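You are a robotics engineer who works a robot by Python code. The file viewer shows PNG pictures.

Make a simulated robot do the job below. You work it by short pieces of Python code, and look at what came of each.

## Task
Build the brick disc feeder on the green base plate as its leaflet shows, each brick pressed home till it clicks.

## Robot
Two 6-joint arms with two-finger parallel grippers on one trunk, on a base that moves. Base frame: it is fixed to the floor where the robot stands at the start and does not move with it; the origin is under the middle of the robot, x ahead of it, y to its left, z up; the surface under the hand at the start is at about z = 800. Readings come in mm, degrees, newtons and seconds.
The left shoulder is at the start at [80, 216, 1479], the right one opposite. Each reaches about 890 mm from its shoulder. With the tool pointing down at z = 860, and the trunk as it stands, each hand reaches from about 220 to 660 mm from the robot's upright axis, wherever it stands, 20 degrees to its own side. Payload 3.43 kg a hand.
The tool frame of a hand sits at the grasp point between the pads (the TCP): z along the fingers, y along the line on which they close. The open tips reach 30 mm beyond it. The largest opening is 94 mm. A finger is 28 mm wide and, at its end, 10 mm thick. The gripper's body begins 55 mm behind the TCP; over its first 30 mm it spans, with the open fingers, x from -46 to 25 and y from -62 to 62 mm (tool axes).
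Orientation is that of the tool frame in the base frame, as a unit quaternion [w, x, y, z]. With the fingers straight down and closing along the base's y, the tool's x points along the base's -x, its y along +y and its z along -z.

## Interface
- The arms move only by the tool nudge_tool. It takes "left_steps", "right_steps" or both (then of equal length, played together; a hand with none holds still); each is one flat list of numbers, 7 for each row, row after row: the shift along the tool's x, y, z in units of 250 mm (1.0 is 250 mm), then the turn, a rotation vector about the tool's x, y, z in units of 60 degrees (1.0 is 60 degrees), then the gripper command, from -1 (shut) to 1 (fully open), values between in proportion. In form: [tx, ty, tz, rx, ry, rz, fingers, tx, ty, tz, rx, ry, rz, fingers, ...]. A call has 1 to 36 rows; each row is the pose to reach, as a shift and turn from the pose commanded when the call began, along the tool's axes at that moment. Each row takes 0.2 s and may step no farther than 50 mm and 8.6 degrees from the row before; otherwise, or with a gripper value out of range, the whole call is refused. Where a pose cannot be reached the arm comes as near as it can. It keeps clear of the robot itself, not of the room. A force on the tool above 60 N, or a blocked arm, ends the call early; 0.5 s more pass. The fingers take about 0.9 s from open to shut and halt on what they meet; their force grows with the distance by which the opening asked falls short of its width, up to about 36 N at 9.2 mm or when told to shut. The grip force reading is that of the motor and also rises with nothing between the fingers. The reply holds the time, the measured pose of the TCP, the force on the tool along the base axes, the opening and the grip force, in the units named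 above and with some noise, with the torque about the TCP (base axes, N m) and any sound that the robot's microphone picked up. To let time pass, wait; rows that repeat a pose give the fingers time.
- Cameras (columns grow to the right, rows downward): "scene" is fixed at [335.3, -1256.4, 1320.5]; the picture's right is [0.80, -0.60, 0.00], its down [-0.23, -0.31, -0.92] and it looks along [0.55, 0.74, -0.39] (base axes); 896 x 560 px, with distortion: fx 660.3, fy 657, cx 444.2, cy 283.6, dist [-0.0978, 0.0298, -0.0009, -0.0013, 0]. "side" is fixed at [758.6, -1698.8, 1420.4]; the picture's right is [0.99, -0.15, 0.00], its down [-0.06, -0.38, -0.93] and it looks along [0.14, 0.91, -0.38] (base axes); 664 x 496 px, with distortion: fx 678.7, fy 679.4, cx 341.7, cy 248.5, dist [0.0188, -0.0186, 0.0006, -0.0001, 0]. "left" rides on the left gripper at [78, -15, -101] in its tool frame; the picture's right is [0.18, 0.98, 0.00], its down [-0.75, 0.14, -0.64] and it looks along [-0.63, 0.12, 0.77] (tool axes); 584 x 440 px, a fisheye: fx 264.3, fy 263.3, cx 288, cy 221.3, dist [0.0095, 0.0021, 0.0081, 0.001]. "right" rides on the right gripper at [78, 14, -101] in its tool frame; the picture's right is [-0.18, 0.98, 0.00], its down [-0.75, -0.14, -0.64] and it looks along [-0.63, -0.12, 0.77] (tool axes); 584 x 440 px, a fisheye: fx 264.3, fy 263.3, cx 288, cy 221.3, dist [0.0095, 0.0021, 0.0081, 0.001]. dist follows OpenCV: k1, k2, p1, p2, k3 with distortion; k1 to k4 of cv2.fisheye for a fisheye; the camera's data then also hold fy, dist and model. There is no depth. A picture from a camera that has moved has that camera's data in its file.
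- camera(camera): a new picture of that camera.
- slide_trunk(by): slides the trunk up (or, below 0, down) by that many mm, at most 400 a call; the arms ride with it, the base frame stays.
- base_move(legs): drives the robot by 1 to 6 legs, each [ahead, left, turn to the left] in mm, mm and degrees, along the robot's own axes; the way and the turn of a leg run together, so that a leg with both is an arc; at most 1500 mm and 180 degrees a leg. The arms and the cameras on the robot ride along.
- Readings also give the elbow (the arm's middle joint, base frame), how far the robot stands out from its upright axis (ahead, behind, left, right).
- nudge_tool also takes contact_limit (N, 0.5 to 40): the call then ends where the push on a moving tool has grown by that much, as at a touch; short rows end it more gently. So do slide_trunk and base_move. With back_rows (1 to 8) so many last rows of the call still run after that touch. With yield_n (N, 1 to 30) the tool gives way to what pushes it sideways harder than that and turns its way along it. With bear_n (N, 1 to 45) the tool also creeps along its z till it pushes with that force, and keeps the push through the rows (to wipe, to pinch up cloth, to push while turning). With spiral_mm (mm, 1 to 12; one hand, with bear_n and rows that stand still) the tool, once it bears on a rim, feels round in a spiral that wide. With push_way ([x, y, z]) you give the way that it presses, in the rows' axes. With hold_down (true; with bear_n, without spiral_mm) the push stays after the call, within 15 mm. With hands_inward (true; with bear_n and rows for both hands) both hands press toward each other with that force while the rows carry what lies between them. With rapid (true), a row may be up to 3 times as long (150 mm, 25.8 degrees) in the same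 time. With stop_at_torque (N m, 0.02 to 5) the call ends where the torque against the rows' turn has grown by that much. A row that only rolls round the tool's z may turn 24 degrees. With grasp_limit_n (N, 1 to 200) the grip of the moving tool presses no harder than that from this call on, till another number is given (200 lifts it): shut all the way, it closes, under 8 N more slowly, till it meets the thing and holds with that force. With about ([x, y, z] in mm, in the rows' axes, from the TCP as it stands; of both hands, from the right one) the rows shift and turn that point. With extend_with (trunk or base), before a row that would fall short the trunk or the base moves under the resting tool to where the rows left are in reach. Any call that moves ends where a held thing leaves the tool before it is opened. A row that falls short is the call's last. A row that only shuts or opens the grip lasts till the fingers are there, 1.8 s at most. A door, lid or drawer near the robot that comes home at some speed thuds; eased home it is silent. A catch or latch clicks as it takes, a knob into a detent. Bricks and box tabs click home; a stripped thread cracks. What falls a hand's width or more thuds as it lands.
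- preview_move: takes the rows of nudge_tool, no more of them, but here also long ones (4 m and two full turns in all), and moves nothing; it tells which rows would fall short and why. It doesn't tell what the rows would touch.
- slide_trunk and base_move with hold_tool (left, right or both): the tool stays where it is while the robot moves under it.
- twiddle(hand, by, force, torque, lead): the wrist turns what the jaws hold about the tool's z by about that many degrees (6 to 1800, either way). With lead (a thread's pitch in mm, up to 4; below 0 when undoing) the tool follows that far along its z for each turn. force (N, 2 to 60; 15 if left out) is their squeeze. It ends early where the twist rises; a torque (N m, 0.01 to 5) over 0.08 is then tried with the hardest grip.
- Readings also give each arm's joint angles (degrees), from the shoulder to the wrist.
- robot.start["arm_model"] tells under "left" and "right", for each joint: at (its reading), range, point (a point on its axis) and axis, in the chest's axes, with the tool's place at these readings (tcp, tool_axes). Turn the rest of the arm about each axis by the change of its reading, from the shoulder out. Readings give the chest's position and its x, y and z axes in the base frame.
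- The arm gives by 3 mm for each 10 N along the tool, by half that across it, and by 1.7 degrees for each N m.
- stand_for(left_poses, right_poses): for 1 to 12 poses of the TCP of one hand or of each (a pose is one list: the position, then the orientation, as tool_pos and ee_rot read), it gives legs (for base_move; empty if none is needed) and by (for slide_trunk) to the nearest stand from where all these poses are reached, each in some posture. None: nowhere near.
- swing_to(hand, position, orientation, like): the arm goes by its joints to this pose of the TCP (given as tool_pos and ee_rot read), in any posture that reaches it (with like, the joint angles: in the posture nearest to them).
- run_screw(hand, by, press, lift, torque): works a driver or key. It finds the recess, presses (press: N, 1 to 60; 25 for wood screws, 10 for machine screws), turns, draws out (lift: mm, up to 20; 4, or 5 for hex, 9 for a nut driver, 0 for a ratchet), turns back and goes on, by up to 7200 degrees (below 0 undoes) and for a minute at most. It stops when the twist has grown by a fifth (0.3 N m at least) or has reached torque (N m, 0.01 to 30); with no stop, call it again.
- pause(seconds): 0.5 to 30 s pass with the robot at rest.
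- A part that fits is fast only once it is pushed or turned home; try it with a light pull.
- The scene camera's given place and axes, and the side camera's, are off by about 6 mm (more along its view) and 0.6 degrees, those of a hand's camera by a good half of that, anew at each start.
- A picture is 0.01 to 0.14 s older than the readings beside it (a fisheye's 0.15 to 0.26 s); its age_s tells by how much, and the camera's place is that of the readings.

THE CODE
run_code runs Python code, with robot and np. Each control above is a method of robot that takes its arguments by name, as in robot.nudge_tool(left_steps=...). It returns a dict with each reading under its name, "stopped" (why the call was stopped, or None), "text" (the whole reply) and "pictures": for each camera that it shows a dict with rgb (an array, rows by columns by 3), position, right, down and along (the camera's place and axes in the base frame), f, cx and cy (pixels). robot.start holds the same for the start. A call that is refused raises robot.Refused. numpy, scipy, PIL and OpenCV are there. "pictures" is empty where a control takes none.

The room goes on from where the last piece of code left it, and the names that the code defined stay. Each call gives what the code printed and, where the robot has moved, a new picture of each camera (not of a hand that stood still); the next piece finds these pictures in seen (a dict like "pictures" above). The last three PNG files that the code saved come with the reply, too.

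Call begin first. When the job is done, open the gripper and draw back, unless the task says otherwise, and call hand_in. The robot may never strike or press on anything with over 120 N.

Request:
begin()

```text
The code runs in /workdir/runs/start0.
time_s: 0.0
left_tool_pos: [442.8, 412.4, 1027.3]
left_ee_rot: [-0.001, 0.0, 1.0, 0.001]
left_force: [0.4, -0.4, 0.4]
left_wrist_torque: [-0.02, 0.0, 0.01]
left_finger_gap: 93.8
left_grasp_force: 0.1
left_joint angles: [28.5, 11.5, 0.0, 103.5, 0.0, -114.9, -28.5]
left_elbow: [174.5, 266.4, 1132.6]
right_tool_pos: [517.0, -123.8, 997.2]
right_ee_rot: [0.0, -0.001, 1.0, 0.0]
right_force: [-0.5, 0.5, -0.1]
right_wrist_torque: [-0.05, 0.04, 0.02]
right_finger_gap: 93.8
right_grasp_force: 0.1
right_joint angles: [-11.8, 15.5, 0.0, 92.4, 0.0, -107.9, 11.8]
right_elbow: [211.0, -185.9, 1141.1]
trunk travel left (down, up): [-811.0, 29.0]
robot x, y, heading: [0.3, 0.6, -0.2]
stands out: [563.0, 332.0, 474.0, 304.0]
chest position: [0.0, 0.9, 1478.8]
chest axes: [[1.0, 0.0, -0.0002], [0.0, 1.0, -0.0001], [0.0002, 0.0001, 1.0]]
at 0 s; pictures: scene, right, left, side
```

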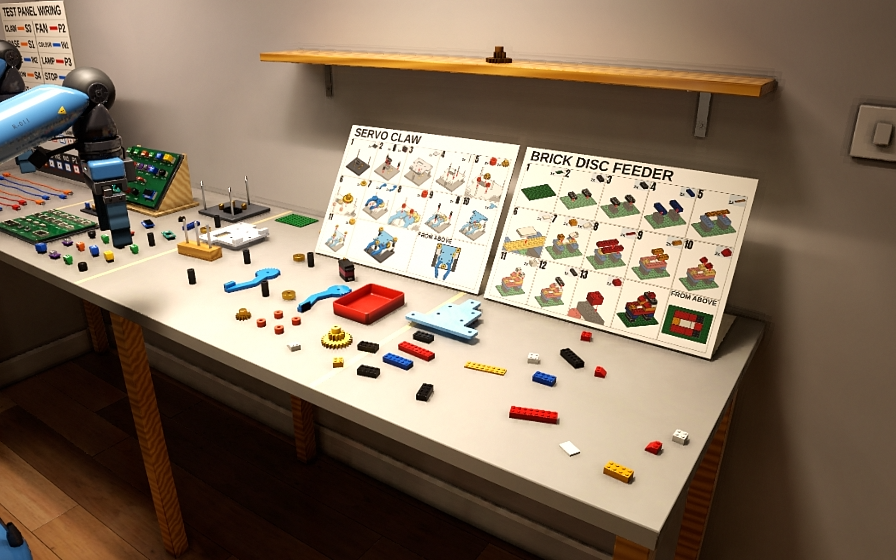

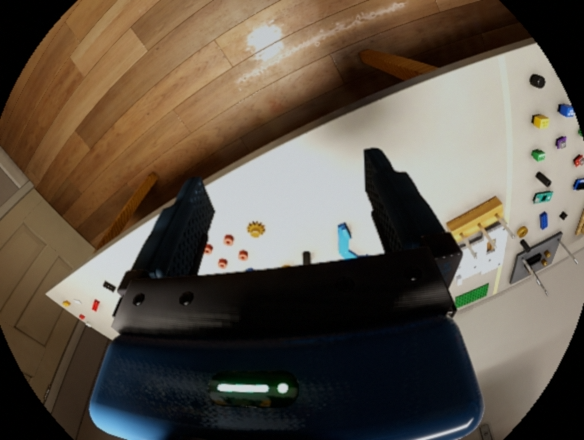

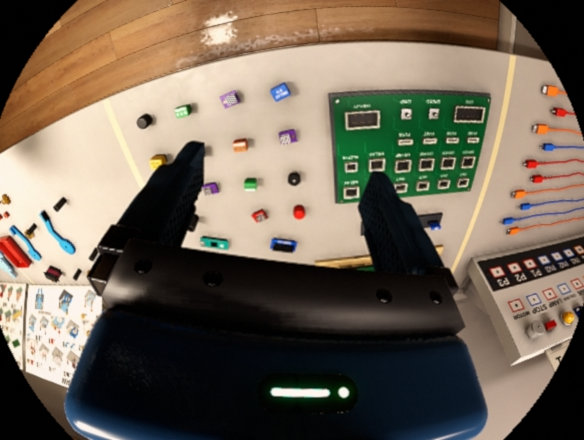

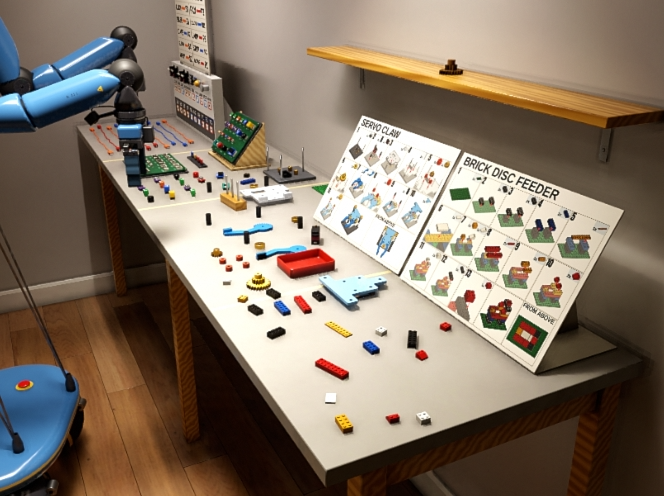

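```python
import cv2, time
from PIL import Image
print(robot.start.keys())
P=robot.start['pictures']
for k,v in P.items():
    print(k,{kk:(vv if kk!='rgb' else vv.shape) for kk,vv in v.items()})
def save(img,name,s=1,box=None):
    if box is not None:
        x0,y0,x1,y1=box; img=img[y0:y1,x0:x1]
    if s!=1: img=cv2.resize(img,None,fx=s,fy=s,interpolation=cv2.INTER_CUBIC)
    Image.fromarray(np.ascontiguousarray(img)).save(name)
save(P['scene']['rgb'],'a.png',4,(470,130,780,370))
save(P['scene']['rgb'],'b.png',3,(260,180,720,500))
print(robot.start['arm_model'])
```

```text
dict_keys(['stopped', 'text', 'time_s', 'left_tool_pos', 'left_ee_rot', 'left_force', 'left_wrist_torque', 'left_finger_gap', 'left_grasp_force', 'left_joint angles', 'left_elbow', 'right_tool_pos', 'right_ee_rot', 'right_force', 'right_wrist_torque', 'right_finger_gap', 'right_grasp_force', 'right_joint angles', 'right_elbow', 'trunk travel left (down, up)', 'robot x, y, heading', 'stands out', 'chest position', 'chest axes', 'pictures', 'arm_model'])
scene {'position': array([  335.3, -1256.4,  1320.5]), 'right': array([ 0.8036, -0.5951,  0.    ]), 'down': array([-0.2323, -0.3136, -0.9207]), 'along': array([ 0.5479,  0.7399, -0.3903]), 'f': 660.3, 'cx': 444.2, 'cy': 283.6, 'fy': 657.0, 'dist': array([-0.0978,  0.0298, -0.0009, -0.0013,  0.    ]), 'model': 'radial', 'age_s': 0.101, 'rgb': (560, 896, 3)}
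right {'position': array([ 438.8, -109.6, 1096.6]), 'right': array([ 1.840e-01,  9.829e-01, -4.000e-04]), 'down': array([ 0.754 , -0.1408,  0.6415]), 'along': array([ 0.6306, -0.1184, -0.767 ]), 'f': 264.3, 'cx': 288.0, 'cy': 221.3, 'fy': 263.3, 'dist': array([0.0095, 0.0021, 0.0081, 0.001 ]), 'model': 'fisheye', 'age_s': 0.237, 'rgb': (440, 584, 3)}
left {'position': array([ 364.8,  397.3, 1128.1]), 'right': array([-0.1848,  0.9828,  0.    ]), 'down': array([0.7543, 0.1418, 0.6409]), 'along': array([ 0.6299,  0.1184, -0.7676]), 'f': 264.3, 'cx': 288.0, 'cy': 221.3, 'fy': 263.3, 'dist': array([0.0095, 0.0021, 0.0081, 0.001 ]), 'model': 'fisheye', 'age_s': 0.164, 'rgb': (440, 584, 3)}
side {'position': array([  758.6, -1698.8,  1420.4]), 'right': array([ 0.9885, -0.1513,  0.    ]), 'down': array([-0.0574, -0.3751, -0.9252]), 'along': array([ 0.14  ,  0.9146, -0.3795]), 'f': 678.7, 'cx': 341.7, 'cy': 248.5, 'fy': 679.4, 'dist': array([ 0.0188, -0.0186,  0.0006, -0.0001,  0.    ]), 'model': 'radial', 'age_s': 0.108, 'rgb': (496, 664, 3)}
{'left': {'at': [28.54, 11.46, 0.0, 103.45, 0.0, -114.92, -28.54], 'range': [[-107.0, 107.0], [-66.0, 124.0], [0.0, 0.0], [2.0, 147.0], [-164.0, 164.0], [-115.0, 115.0], [-172.0, 172.0]], 'point': [[79.6, 215.5, 102.1], [79.7, 215.5, 0.2], [98.7, 225.9, -106.3], [174.9, 267.3, -347.6], [269.6, 318.8, -338.3], [441.6, 412.3, -247.3], [441.6, 412.4, -317.3]], 'axis': [[-0.0002, -0.0001, 1.0], [0.4777, -0.8785, 0.0001], [0.0, 0.0, 0.0], [0.4777, -0.8785, 0.0001], [-0.7966, -0.4333, -0.4215], [0.4778, -0.8785, 0.0], [-0.0002, -0.0001, 1.0]], 'slides': [False, False, False, False, False, False, False], 'tcp': [441.6, 412.4, -452.3], 'tool_axes': [[-1.0, -0.0001, -0.0002], [-0.0001, 1.0, 0.0001], [0.0002, 0.0001, -1.0]]}, 'right': {'at': [-11.8,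 15.54, 0.0, 92.39, 0.0, -107.93, 11.8], 'range': [[-107.0, 107.0], [-66.0, 124.0], [0.0, 0.0], [2.0, 147.0], [-164.0, 164.0], [-115.0, 115.0], [-172.0, 172.0]], 'point': [[79.6, -215.7, 102.1], [79.7, -215.7, 0.2], [108.2, -209.8, -104.5], [209.7, -188.5, -339.0], [315.5, -166.4, -343.0], [516.6, -124.4, -276.4], [516.6, -124.4, -346.4]], 'axis': [[0.0002, 0.0001, -1.0], [0.2045, -0.9789, 0.0], [0.0, 0.0, 0.0], [0.2045, -0.9789, 0.0], [0.9313, 0.1946, 0.308], [0.2045, -0.9789, 0.0], [0.0002, 0.0, -1.0]], 'slides': [False, False, False, False, False, False, False], 'tcp': [516.6, -124.4, -481.4], 'tool_axes': [[-1.0, -0.0001, -0.0002], [-0.0001, 1.0, 0.0], [0.0002, 0.0, -1.0]]}}
at 0 s; pictures: a.png, b.png
```

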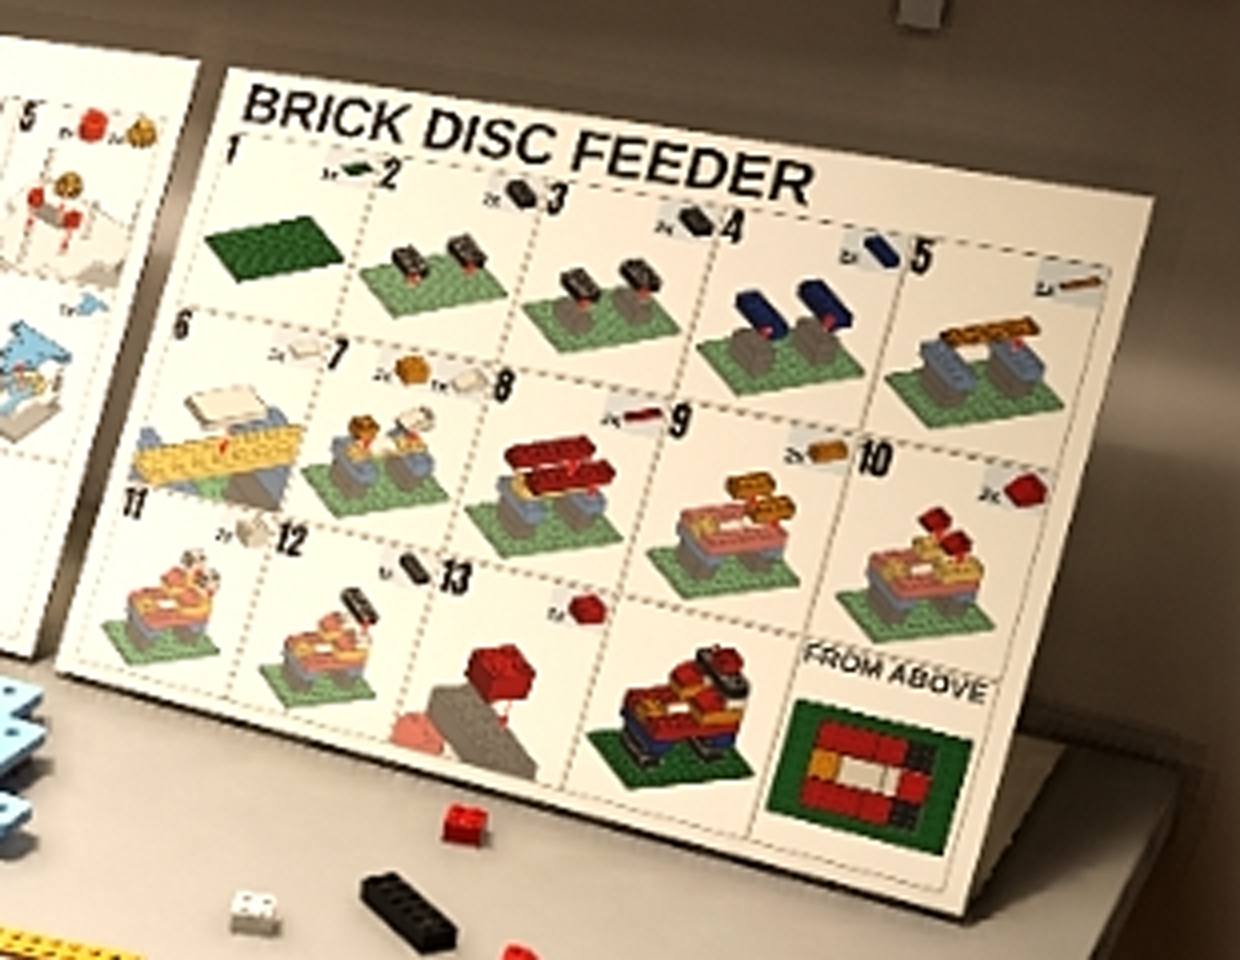

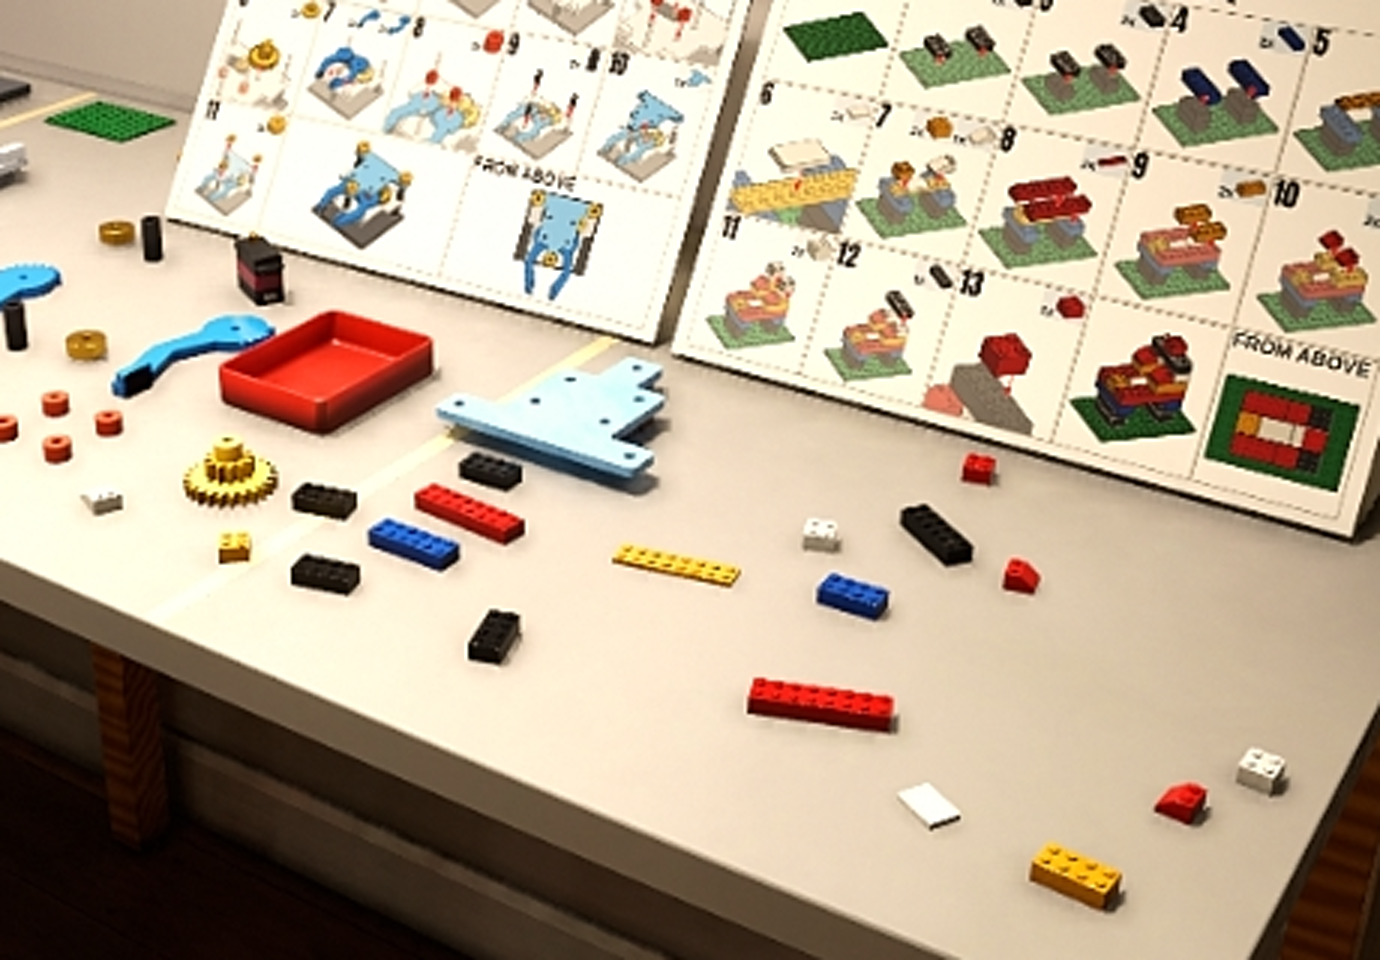

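```python
from scipy.spatial.transform import Rotation as Rot
np.set_printoptions(precision=2,suppress=True,linewidth=160)
def Kmat(c): return np.array([[c['f'],0,c['cx']],[0,c.get('fy',c['f']),c['cy']],[0,0,1.]])
def Rc(c): return np.array([c['right'],c['down'],c['along']]).T
def rays(c,uv):
    uv=np.array(uv,float).reshape(-1,1,2)
    if c['model']=='fisheye':
        x=(uv[:,0,0]-c['cx'])/c['f']; y=(uv[:,0,1]-c['cy'])/c['fy']
        td=np.hypot(x,y); t=td.copy(); k=c['dist']
        for i in range(20):
            t=td/(1+k[0]*t**2+k[1]*t**4+k[2]*t**6+k[3]*t**8)
        s=np.sin(t)/np.maximum(td,1e-9)
        d=np.stack([x*s,y*s,np.cos(t)],1)
    else:
        n=cv2.undistortPoints(uv,Kmat(c),np.array(c['dist'],float)).reshape(-1,2)
        d=np.c_[n,np.ones(len(n))]; d/=np.linalg.norm(d,axis=1)[:,None]
    return d@Rc(c).T
def onz(c,uv,z):
    d=rays(c,uv); p=np.array(c['position'])
    return p+d*((z-p[2])/d[:,2])[:,None]
def proj(c,X):
    X=np.array(X,float).reshape(-1,3)
    q=(X-c['position'])@Rc(c)
    k=c['dist']
    if c['model']=='fisheye':
        r=np.hypot(q[:,0],q[:,1]); t=np.arctan2(r,q[:,2])
        td=t*(1+k[0]*t**2+k[1]*t**4+k[2]*t**6+k[3]*t**8)
        s=td/np.maximum(r,1e-9)
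        return np.stack([c['cx']+c['f']*q[:,0]*s,c['cy']+c['fy']*q[:,1]*s],1)
    x=q[:,0]/q[:,2]; y=q[:,1]/q[:,2]; r2=x*x+y*y
    g=1+k[0]*r2+k[1]*r2**2+k[4]*r2**3
    xd=x*g+2*k[2]*x*y+k[3]*(r2+2*x*x); yd=y*g+k[2]*(r2+2*y*y)+2*k[3]*x*y
    return np.stack([c['cx']+c['f']*xd,c['cy']+c['fy']*yd],1)
def tri(cs,uvs):
    A=np.zeros((3,3));b=np.zeros(3)
    for c,uv in zip(cs,uvs):
        d=rays(c,uv)[0]; M=np.eye(3)-np.outer(d,d); A+=M; b+=M@c['position']
    return np.linalg.solve(A,b)
sc=P['scene']; sd=P['side']
for n,a,b in [('yel24',(618,470),(344,422)),('white',(680,436),(423,417)),('red28',(534,413),(332,368)),('blk',(425,391),(276,332)),('tile',(569,449),(330,398)),('corner',(672,537),(327,473)),('leafBR',(711,359),(534,373)),('leafTR',(758,179),(624,209)),('leafTL',(527,147),(462,152)),('leafBL',(484,297),(402,276)),('clawTL',(353,125),(362,116)),('clawBL',(316,252),(313,219)),('shelf',(762,88),(664,110))]:
    print(n,tri([sc,sd],[a,b]))
print(onz(sc,[(297,220),(275,220),(293,213),(318,220),(301,227),(0,255),(200,335),(672,537),(765,322)],800))
def ortho(c,x0,x1,y0,y1,z,s):
    # picture up = +x, picture left = +y
    xs=np.arange(x1,x0,-1/s); ys=np.arange(y1,y0,-1/s)
    Y,X=np.meshgrid(ys,xs)
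    uv=proj(c,np.stack([X.ravel(),Y.ravel(),np.full(X.size,z)],1)).astype(np.float32)
    return cv2.remap(c['rgb'],uv[:,0].reshape(X.shape),uv[:,1].reshape(X.shape),cv2.INTER_CUBIC)
save(ortho(sc,400,1200,-1100,400,800,0.9),'a.png')
save(ortho(sd,400,1200,-1100,400,800,0.9),'b.png')
```

```text
yel24 [ 890.16 -865.78  795.8 ]
white [1010.43 -870.98  795.76]
red28 [ 893.61 -712.54  794.83]
blk [ 806.99 -571.54  793.07]
tile [ 878.72 -794.29  790.38]
corner [ 849.36 -975.64  796.67]
leafBR [1228.29 -776.89  794.67]
leafTR [1375.61 -724.33 1061.11]
leafTL [1232.84 -317.83 1061.25]
leafBL [1101.75 -352.38  788.55]
clawTL [1094.11  126.92 1057.36]
clawBL [949.99  73.91 785.35]
shelf [1459.23 -659.69 1202.75]
[[1011.08  307.42  800.  ]
 [ 964.32  342.95  800.  ]
 [1029.66  373.25  800.  ]
 [1055.55  273.75  800.  ]
 [ 993.7   245.85  800.  ]
 [ 329.85  488.63  800.  ]
 [ 592.01 -202.98  800.  ]
 [ 845.81 -977.86  800.  ]
 [1426.48 -760.53  800.  ]]
at 0 s; pictures: a.png, b.png
```

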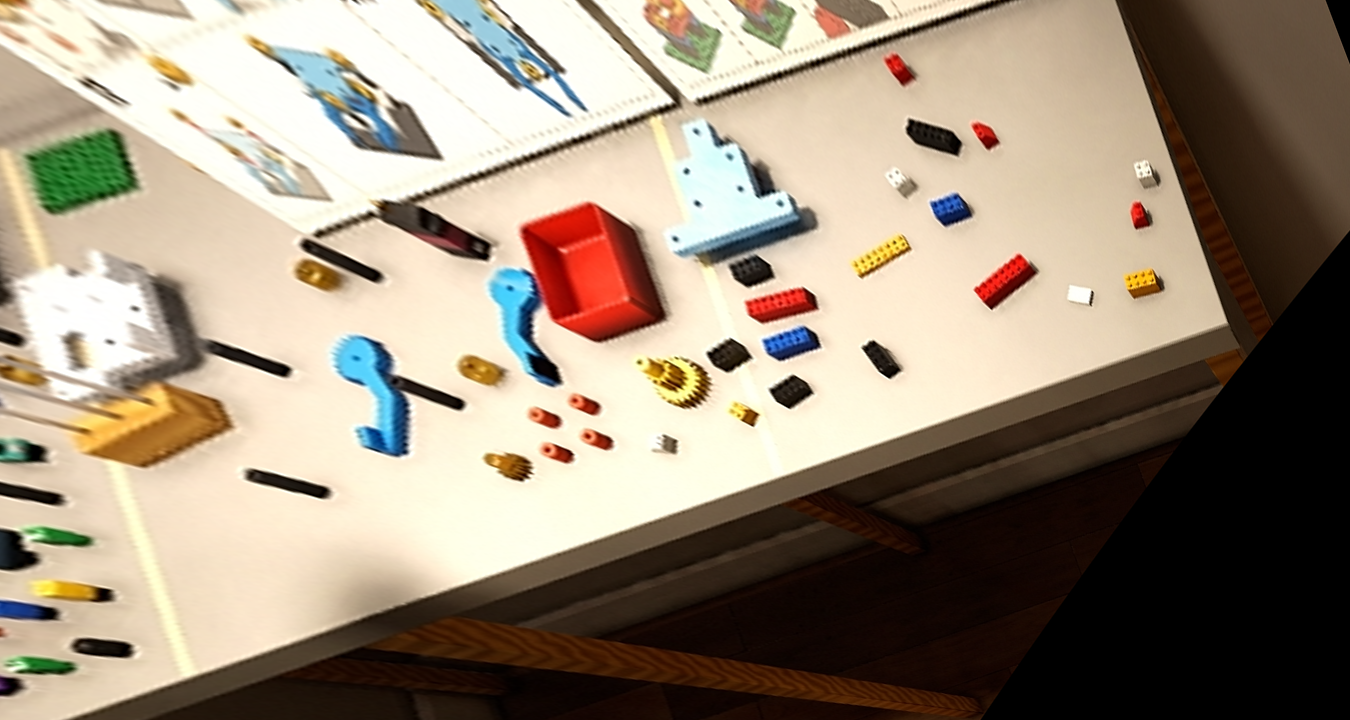

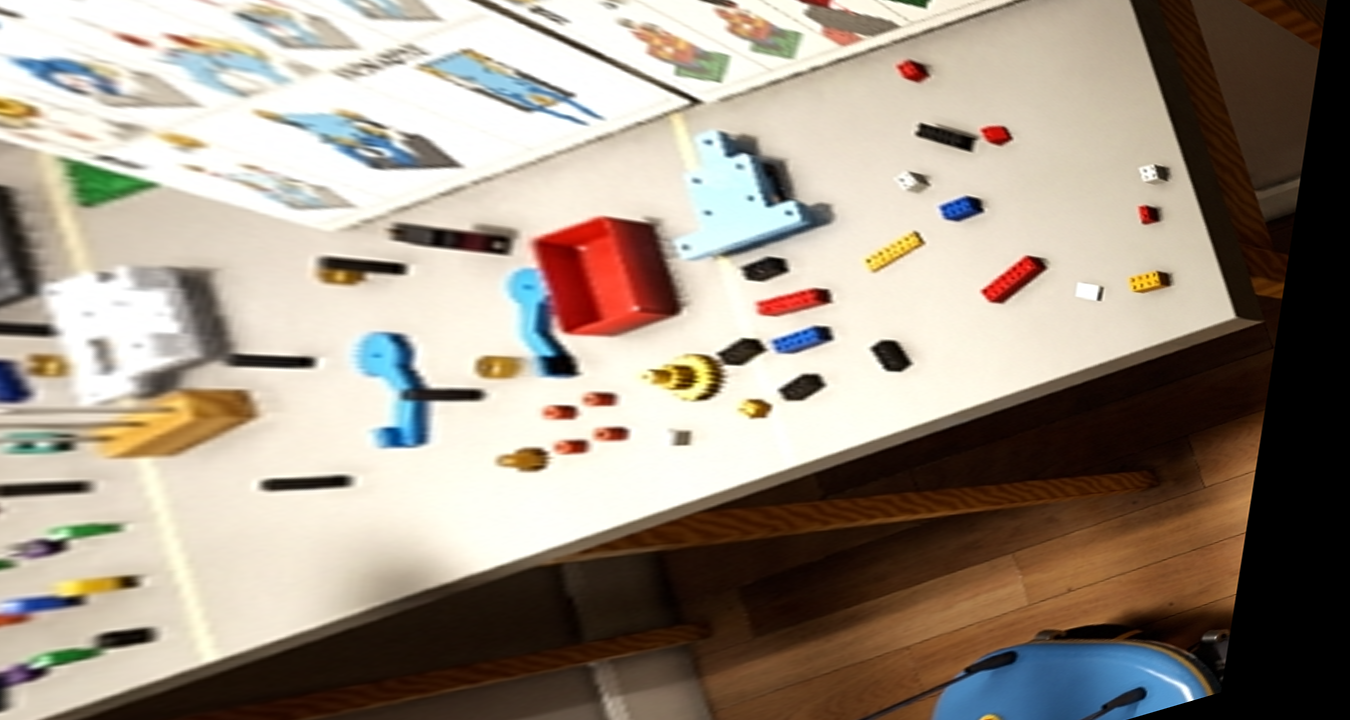

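```python
TH=np.radians(18.3)
RT=Rot.from_euler('z',TH).as_matrix()
def W(u,v,z): return RT@np.array([u,v,z],float)
def T(p): return np.array(p,float)@RT
last=dict(robot.start)
def upd(r):
    global last
    last.update({k:v for k,v in r.items() if k!='pictures'}); return r
def qR(q): return Rot.from_quat([q[1],q[2],q[3],q[0]]).as_matrix()
def Rq(R):
    q=Rot.from_matrix(R).as_quat(); return [float(q[3]),float(q[0]),float(q[1]),float(q[2])]
def pose(h): return np.array(last[h+'_tool_pos'],float),qR(last[h+'_ee_rot'])
r=upd(robot.base_move(legs=[[0,0,18.3],[0,-700,0]]))
print(r['text'])
```

```text
time_s: 5.3
left_tool_pos: [510.8, -138.8, 1025.5]
left_ee_rot: [-0.001, -0.155, 0.988, -0.001]
left_force: [-0.6, 0.5, -0.5]
left_wrist_torque: [-0.03, 0.02, 0.01]
left_finger_gap: 93.8
left_grasp_force: 0.0
left_joint angles: [28.5, 11.5, 0.0, 103.5, 0.0, -115.0, -28.5]
left_elbow: [300.4, -357.7, 1129.7]
right_tool_pos: [746.6, -627.0, 997.0]
right_ee_rot: [0.0, -0.154, 0.988, -0.001]
right_force: [0.3, 0.2, 0.7]
right_wrist_torque: [-0.03, 0.02, -0.01]
right_finger_gap: 93.8
right_grasp_force: 0.2
right_joint angles: [-11.8, 15.6, 0.0, 92.3, 0.0, -107.9, 11.8]
right_elbow: [475.8, -782.5, 1139.2]
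trunk travel left (down, up): [-811.0, 29.0]
robot x, y, heading: [217.0, -664.3, 17.7]
stands out: [563.0, 369.0, 476.0, 347.0]
chest position: [216.3, -664.6, 1479.6]
chest axes: [[0.9523, 0.3051, -0.0002], [-0.3051, 0.9523, -0.0014], [-0.0002, 0.0014, 1.0]]
at 5 s; pictures: scene, right, left, side
```

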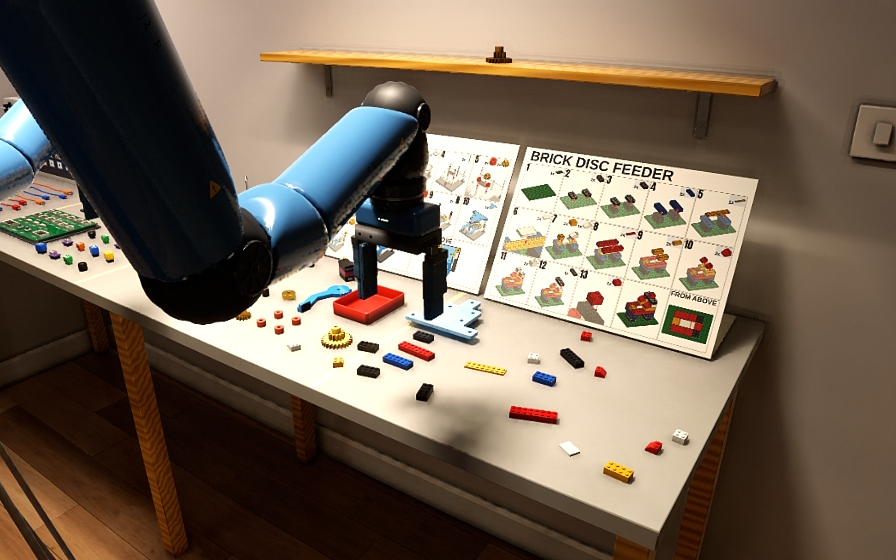

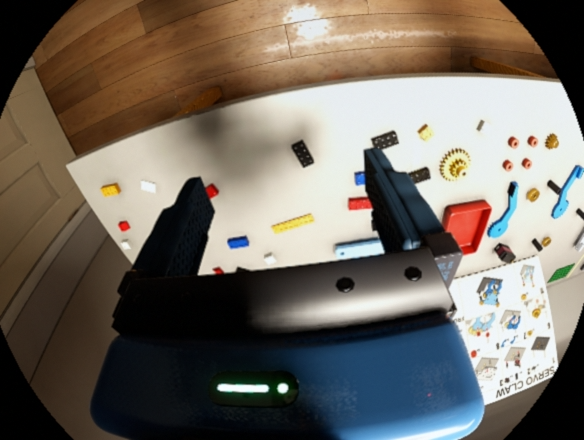

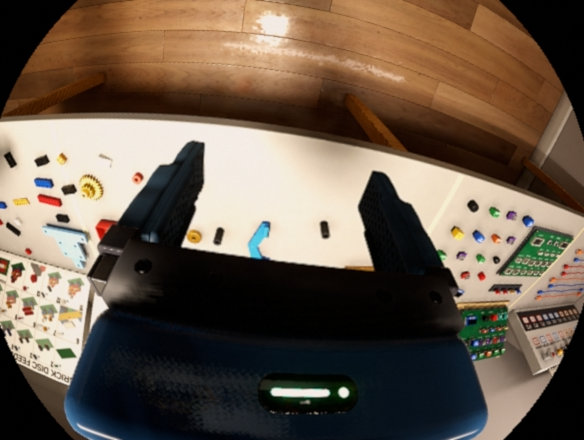

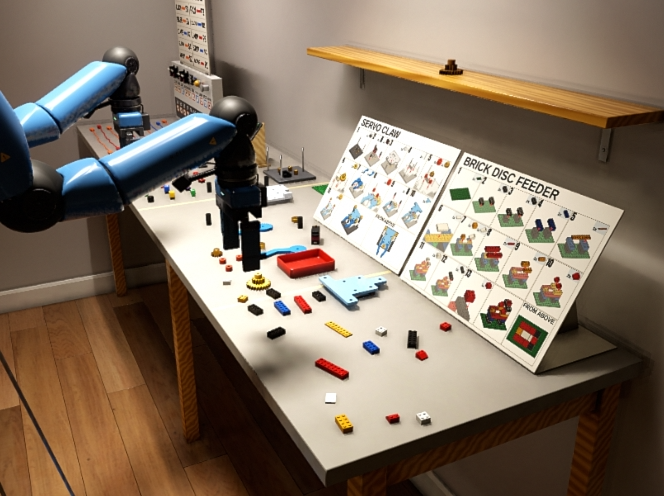

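```python
grip={'left':1.0,'right':1.0}
def gcmd(mm): return float(np.clip(mm/94*2-1,-1,1))
def mkrows(p0,R0,way,g,step=40,astep=7.5):
    rows=[];pp=p0;RR=R0
    for p,R in way:
        rv=Rot.from_matrix(RR.T@R).as_rotvec()
        n=int(max(1,np.ceil(np.linalg.norm(p-pp)/step),np.ceil(np.degrees(np.linalg.norm(rv))/astep)))
        for i in range(1,n+1):
            pi=pp+(p-pp)*i/n; Ri=RR@Rot.from_rotvec(rv*i/n).as_matrix()
            rows.append(list(R0.T@(pi-p0)/250)+list(np.degrees(Rot.from_matrix(R0.T@Ri).as_rotvec())/60)+[g])
        pp=p;RR=R
    return rows
def flat(rows): return [float(x) for r in rows for x in r]
def nud(h,rows,**kw):
    r=upd(robot.nudge_tool(**{h+'_steps':flat(rows)},**kw))
    grip[h]=rows[-1][6]
    return r
def goto(h,p,R=None,g=None,step=40,astep=7.5,hold=0,**kw):
    p=np.array(p,float)
    for it in range(6):
        p0,R0=pose(h)
        if R is None: R=R0
        rows=mkrows(p0,R0,[(p,R)],grip[h] if g is None else g,step,astep)
        rows+= [rows[-1]]*hold
        r=nud(h,rows[:36],**kw)
        if r['stopped']: print('STOPPED',r['stopped']); break
        if len(rows)<=36: break
    p1,R1=pose(h)
    e=np.linalg.norm(p1-p); a=np.degrees(np.linalg.norm(Rot.from_matrix(R1.T@R).as_rotvec()))
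    if (e>3 or a>1.5) and not r['stopped']: print('goto off',h,round(e,1),round(a,1),r['text'][:300] if e>10 else '')
    return r
RD=np.diag([-1.,1,-1])
def RZ(a): return Rot.from_euler('z',a,degrees=True).as_matrix()
def RY(a): return Rot.from_euler('y',a,degrees=True).as_matrix()
def RX(a): return Rot.from_euler('x',a,degrees=True).as_matrix()
def Rt(yaw=0,pitch=0,roll=0): # table frame yaw; pitch>0: fingers point forward
    return RT@RZ(yaw)@RY(-pitch)@RX(roll)@RD
def st():
    b=last['robot x, y, heading']; print('base uv',T([b[0],b[1],0])[:2],'hd',round(b[2]-18.3,1),'chest z',last['chest position'][2],'out',last['stands out'])
    for h in('left','right'):
        p,R=pose(h); print(h,T(p),'ypr',Rot.from_matrix(RT.T@R@RD.T).as_euler('ZYX',degrees=True),'gap',last[h+'_finger_gap'],'gf',last[h+'_grasp_force'],'F',last[h+'_force'],'J',last[h+'_joint angles'])
def cam(n):
    r=robot.camera(camera=n); 
    return r['pictures'][n]
LB=np.array([T([1228.29,-776.89,794.67]),T([1375.61,-724.33,1061.11]),T([1232.84,-317.83,1061.25]),T([1101.75,-352.38,788.55])]); print(LB)
Rl=Rt(0,60); print(Rl)
ps=[list(W(u,v,z))+Rq(Rl) for u,v,z in [(910,-720,900),(910,-1080,900),(1020,-720,1090),(1020,-1080,1090)]]
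print(robot.stand_for(right_poses=ps))
r=upd(robot.base_move(legs=[[100,0,0.6]]));st()
```

```text
[[  922.23 -1123.27   794.67]
 [ 1078.61 -1119.63  1061.11]
 [ 1070.69  -688.86  1061.25]
 [  935.38  -680.5    788.55]]
[[-0.47 -0.31  0.82]
 [-0.16  0.95  0.27]
 [-0.87  0.   -0.5 ]]
{'stopped': None, 'text': 'legs: [[300.0, 0.0, 0.0]]\nby: -100.0', 'legs': [[300.0, 0.0, 0.0]], 'by': -100.0, 'pictures': {}}
base uv [  91.17 -697.29] hd 0.4 chest z 1479.2 out [566.0, 411.0, 475.0, 347.0]
left [ 537.54 -288.05 1025.6 ] ypr [0.23 0.23 0.04] gap 93.8 gf 0.0 F [1.0, 0.9, 0.9] J [28.5, 11.5, 0.0, 103.4, 0.0, -115.0, -28.5]
right [ 613.91 -824.99  995.  ] ypr [0.12 0.23 0.04] gap 93.8 gf 0.0 F [1.1, 0.7, 0.5] J [-11.8, 15.6, 0.0, 92.2, 0.0, -107.9, 11.8]
at 7 s; pictures: scene, right, left, side
```

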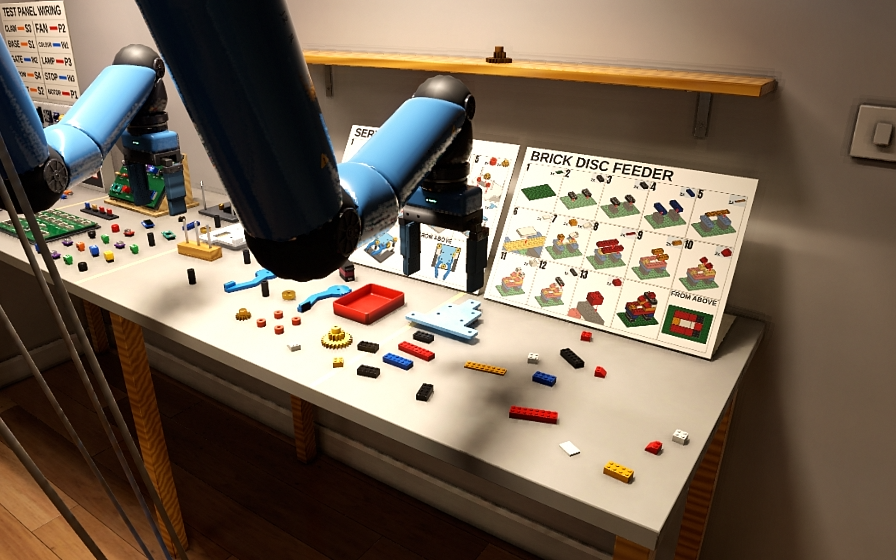

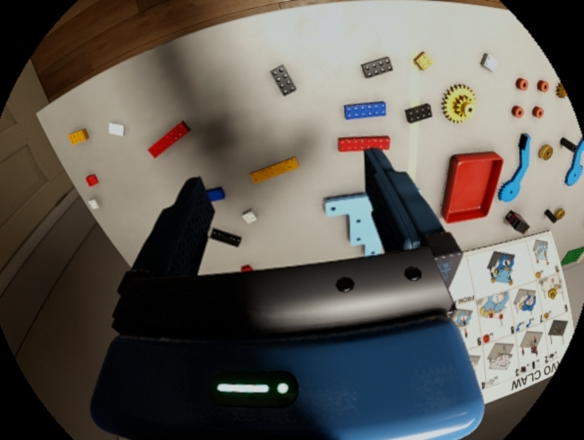

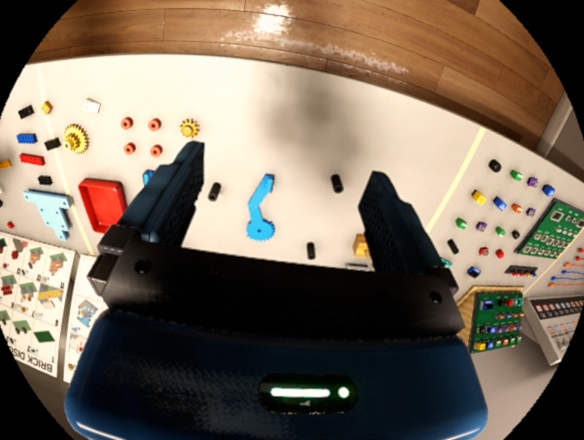

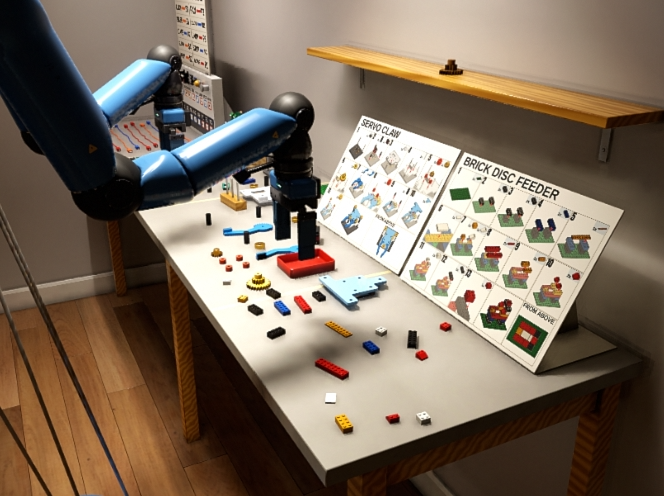

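```python
save(sd['rgb'],'a.png',4,(0,200,220,496))
for z in (150,200,250,300,350):
    print(z,onz(sd,[(70,388),(18,450),(82,395),(70,420),(40,470),(26,385),(60,368)],z)[:,:2].tolist().__repr__()[:0],np.round(onz(sd,[(70,388),(18,450),(82,395),(70,420),(40,470),(26,385),(60,368)],z)[:,:2]).tolist())
print('legs',T(onz(sd,[(193,440),(120,293)],0)),T(onz(sc,[(175,552),(305,458),(100,350)],0)))
print('edge',T(onz(sc,[(0,255),(200,335),(400,420),(672,537),(765,322)],792)),T(onz(sd,[(327,473),(170,248),(78,125),(645,357)],792)))
```

```text
150  [[164.0, 308.0], [84.0, 6.0], [211.0, 260.0], [201.0, 129.0], [168.0, -91.0], [17.0, 348.0], [104.0, 439.0]]
200  [[188.0, 229.0], [111.0, -61.0], [232.0, 183.0], [223.0, 57.0], [191.0, -155.0], [46.0, 268.0], [130.0, 355.0]]
250  [[211.0, 150.0], [138.0, -128.0], [254.0, 106.0], [245.0, -15.0], [214.0, -218.0], [76.0, 187.0], [156.0, 271.0]]
300  [[234.0, 71.0], [164.0, -195.0], [276.0, 29.0], [267.0, -87.0], [238.0, -281.0], [105.0, 107.0], [182.0, 187.0]]
350  [[258.0, -8.0], [191.0, -262.0], [297.0, -48.0], [289.0, -159.0], [261.0, -345.0], [134.0, 26.0], [207.0, 103.0]]
legs [[ 579.8   -10.94    0.  ]
 [ 569.07 1217.29    0.  ]] [[ 561.48   23.01    0.  ]
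 [1050.93   36.16    0.  ]
 [1041.96 1266.23    0.  ]]
edge [[  474.93   385.84   792.  ]
 [  507.17  -364.47   792.  ]
 [  511.16  -809.52   792.  ]
 [  504.79 -1192.38   792.  ]
 [ 1133.85 -1168.     792.  ]] [[  502.7  -1187.55   792.  ]
 [  510.48  -292.67   792.  ]
 [  501.82  1300.76   792.  ]
 [ 1128.95 -1172.85   792.  ]]
at 7 s; pictures: a.png
```

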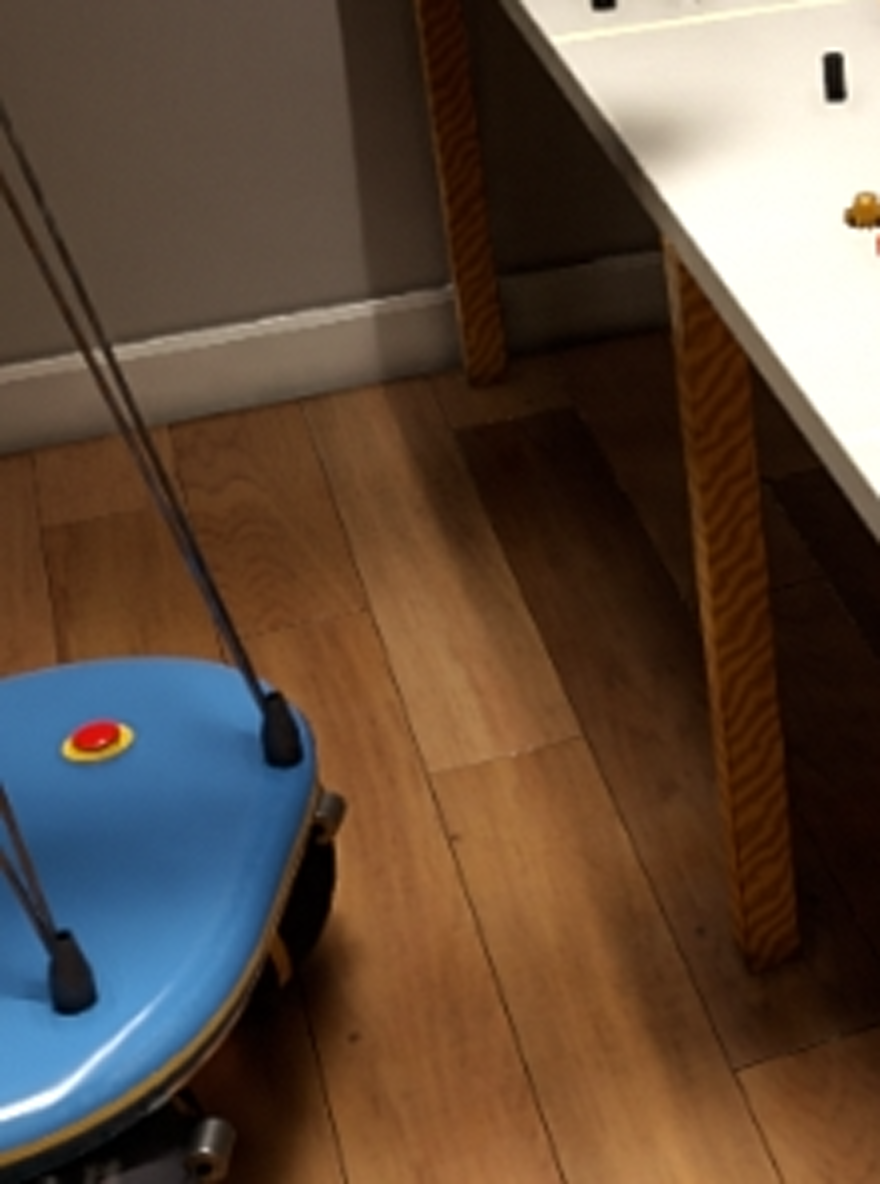

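```python
AM=robot.start['arm_model']
def fk(h,J):
    m=AM[h]; R=np.eye(3); t=np.zeros(3); pts=[]
    for i in range(7):
        a=np.array(m['axis'][i]); p=np.array(m['point'][i]); pts.append(R@p+t)
        if np.linalg.norm(a)<.5: continue
        Ri=Rot.from_rotvec(a/np.linalg.norm(a)*np.radians(J[i]-m['at'][i])).as_matrix()
        t=R@(p-Ri@p)+t; R=R@Ri
    return R@np.array(m['tcp'])+t,R@np.array(m['tool_axes']).T,pts
from scipy.optimize import least_squares
def ik(h,p,R,base=None,cz=None,J0=None):
    # base=(u,v,heading rel. table)
    if base is None:
        C=np.array(last['chest axes']).T; c=np.array(last['chest position'])
        if cz: c[2]=cz
    else: C=RT@RZ(base[2]); c=W(base[0],base[1],cz or last['chest position'][2])
    pl=C.T@(p-c); Rl=C.T@R; idx=[0,1,3,4,5,6]; rg=np.array(AM[h]['range'])[idx]
    def full(x): J=np.zeros(7); J[idx]=x; return J
    def f(x):
        a,b,_=fk(h,full(x)); return np.r_[a-pl,200*Rot.from_matrix(b.T@Rl).as_rotvec()]
    x0=np.clip(np.array(J0 if J0 is not None else last[h+'_joint angles'])[idx],rg[:,0]+1,rg[:,1]-1)
    s=least_squares(f,x0,bounds=(rg[:,0],rg[:,1]))
    J=full(s.x); return J,round(float(np.linalg.norm(s.fun)),1),T(C@fk(h,J)[2][3]+c)
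for u,v,z in [(910,-720,900),(910,-1080,900),(1020,-720,1090),(1020,-1080,1090)]:
    print(ik('right',W(u,v,z),Rl,(280,-690,0),1400))
r=upd(robot.base_move(legs=[[180,0,-0.3]]));print(r['stopped']);st()
goto('right',W(850,-900,1020),Rt(0,55));st()
```

```text
(array([-26.47,  10.14,   0.  ,  77.96, -39.14, -37.7 ,  46.77]), 0.0, array([ 449.48, -860.95, 1050.01]))
(array([ 25.06,   9.3 ,   0.  ,  79.07,  37.52, -37.02, -44.67]), 0.0, array([ 445.9 , -945.96, 1048.57]))
(array([-21.03,  29.44,   0.  ,  83.5 , -21.83, -56.67,  23.31]), 0.0, array([ 556.07, -830.15, 1102.83]))
(array([ 19.85,  28.81,   0.  ,  84.56,  20.6 , -56.68, -21.9 ]), 0.0, array([ 554.51, -975.99, 1100.53]))
None
base uv [ 274.06 -704.8 ] hd -0.7 chest z 1479.3 out [565.0, 387.0, 474.0, 346.0]
left [ 721.15 -292.43 1025.6 ] ypr [-0.24  0.23  0.04] gap 93.8 gf 0.1 F [0.3, 0.4, 0.4] J [28.5, 11.5, 0.0, 103.4, 0.0, -115.0, -28.5]
right [ 792.08 -828.93  996.2 ] ypr [-0.35  0.23  0.04] gap 93.8 gf 0.0 F [0.4, 0.2, 0.6] J [-11.8, 15.6, 0.0, 92.3, 0.0, -107.9, 11.8]
base uv [ 279.46 -700.58] hd -0.2 chest z 1479.3 out [608.0, 387.0, 474.0, 346.0]
left [ 718.37 -291.93 1025.7 ] ypr [-0.24  0.    0.  ] gap 93.8 gf 0.0 F [-0.6, 0.5, -1.1] J [28.5, 11.5, 0.0, 103.5, 0.0, -115.0, -28.5]
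right [ 848.66 -900.2  1019.8 ] ypr [  0.25 -55.11  -0.46] gap 93.8 gf 0.1 F [0.3, 0.5, -0.3] J [-3.6, -4.4, 0.0, 105.2, -4.0, -45.8, 4.5]
at 11 s; pictures: scene, right, left, side
```

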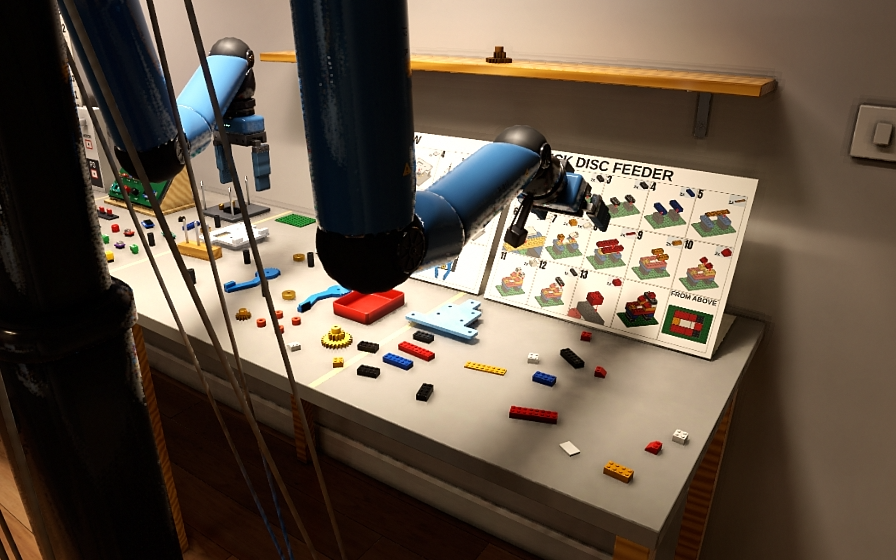

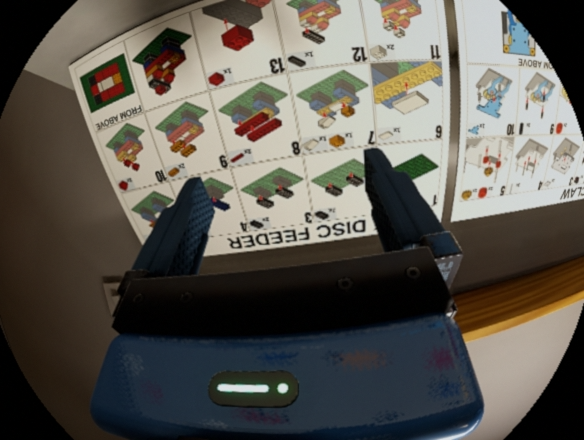

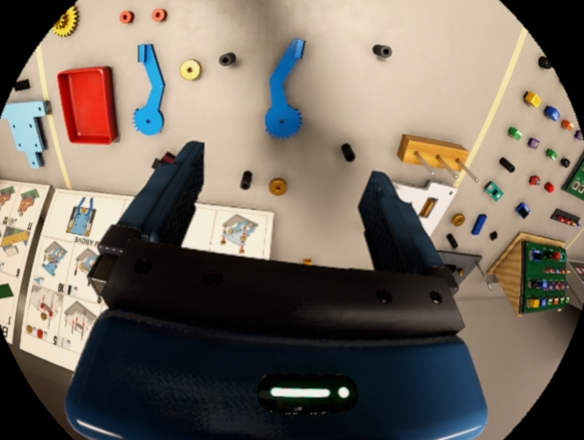

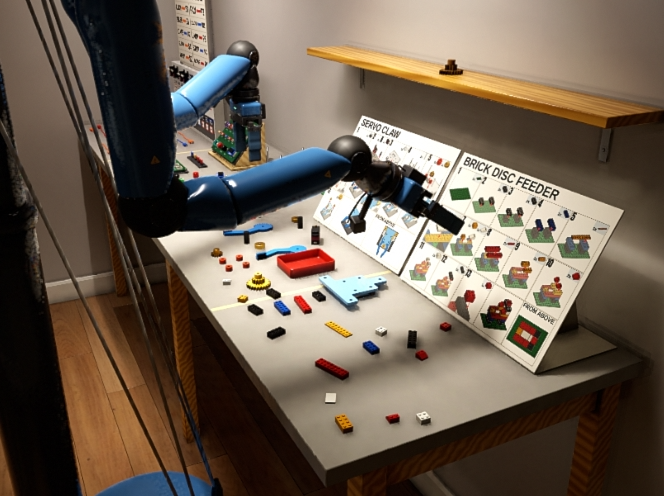

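```python
for i in range(6):
    r=upd(robot.pause(seconds=0.5)); print(r['robot x, y, heading'],r['right_tool_pos'],r['right_ee_rot'],r['chest position'],r['left_tool_pos'])
c1=cam('right'); print(c1['position'],c1['age_s'])
goto('right',W(850,-1000,980),Rt(0,55)); c2=cam('right')
goto('right',W(850,-800,980),Rt(0,55)); c3=cam('right')
def plane_img(c,O,ex,ey,w,h,s):
    a,b=np.meshgrid(np.arange(0,w,1/s),np.arange(0,h,1/s))
    X=O+a.reshape(-1,1)*ex+b.reshape(-1,1)*ey
    uv=proj(c,X).astype(np.float32)
    return cv2.remap(c['rgb'],uv[:,0].reshape(a.shape),uv[:,1].reshape(a.shape),cv2.INTER_CUBIC)
LO=W(1076,-686,1061); lex=W(0,-1,0); ley=W(-150,0,-268); ley/=np.linalg.norm(ley)
for n,c in zip('abc',(c1,c2,c3)): save(plane_img(c,LO-20*lex-20*ley,lex,ley,480,350,2),n+'.png')
```

```text
[485.4, -577.4, 18.1] [1088.1, -587.7, 1019.6] [0.457, -0.141, 0.875, 0.071] [479.6, -580.4, 1479.3] [773.7, -51.5, 1025.5]
[485.4, -577.4, 18.1] [1088.4, -586.3, 1021.3] [0.457, -0.141, 0.875, 0.071] [479.7, -580.3, 1479.3] [773.8, -51.4, 1025.5]
[485.4, -577.4, 18.1] [1088.5, -586.3, 1021.3] [0.457, -0.141, 0.875, 0.071] [479.7, -580.3, 1479.3] [773.8, -51.4, 1025.5]
[485.4, -577.4, 18.1] [1088.4, -586.3, 1021.3] [0.457, -0.141, 0.875, 0.071] [479.7, -580.3, 1479.3] [773.8, -51.5, 1025.5]
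[485.4, -577.4, 18.1] [1088.4, -586.3, 1021.3] [0.457, -0.141, 0.875, 0.071] [479.7, -580.3, 1479.3] [773.7, -51.5, 1025.5]
[485.4, -577.4, 18.1] [1088.4, -586.3, 1021.3] [0.457, -0.141, 0.875, 0.071] [479.7, -580.3, 1479.3] [773.8, -51.5, 1025.5]
[ 962.8 -614.  1014. ] 0.238
goto off right 3.9 0.3 
goto off right 4.5 0.2
at 17 s; pictures: scene, right, side, a.png, b.png, c.png
```

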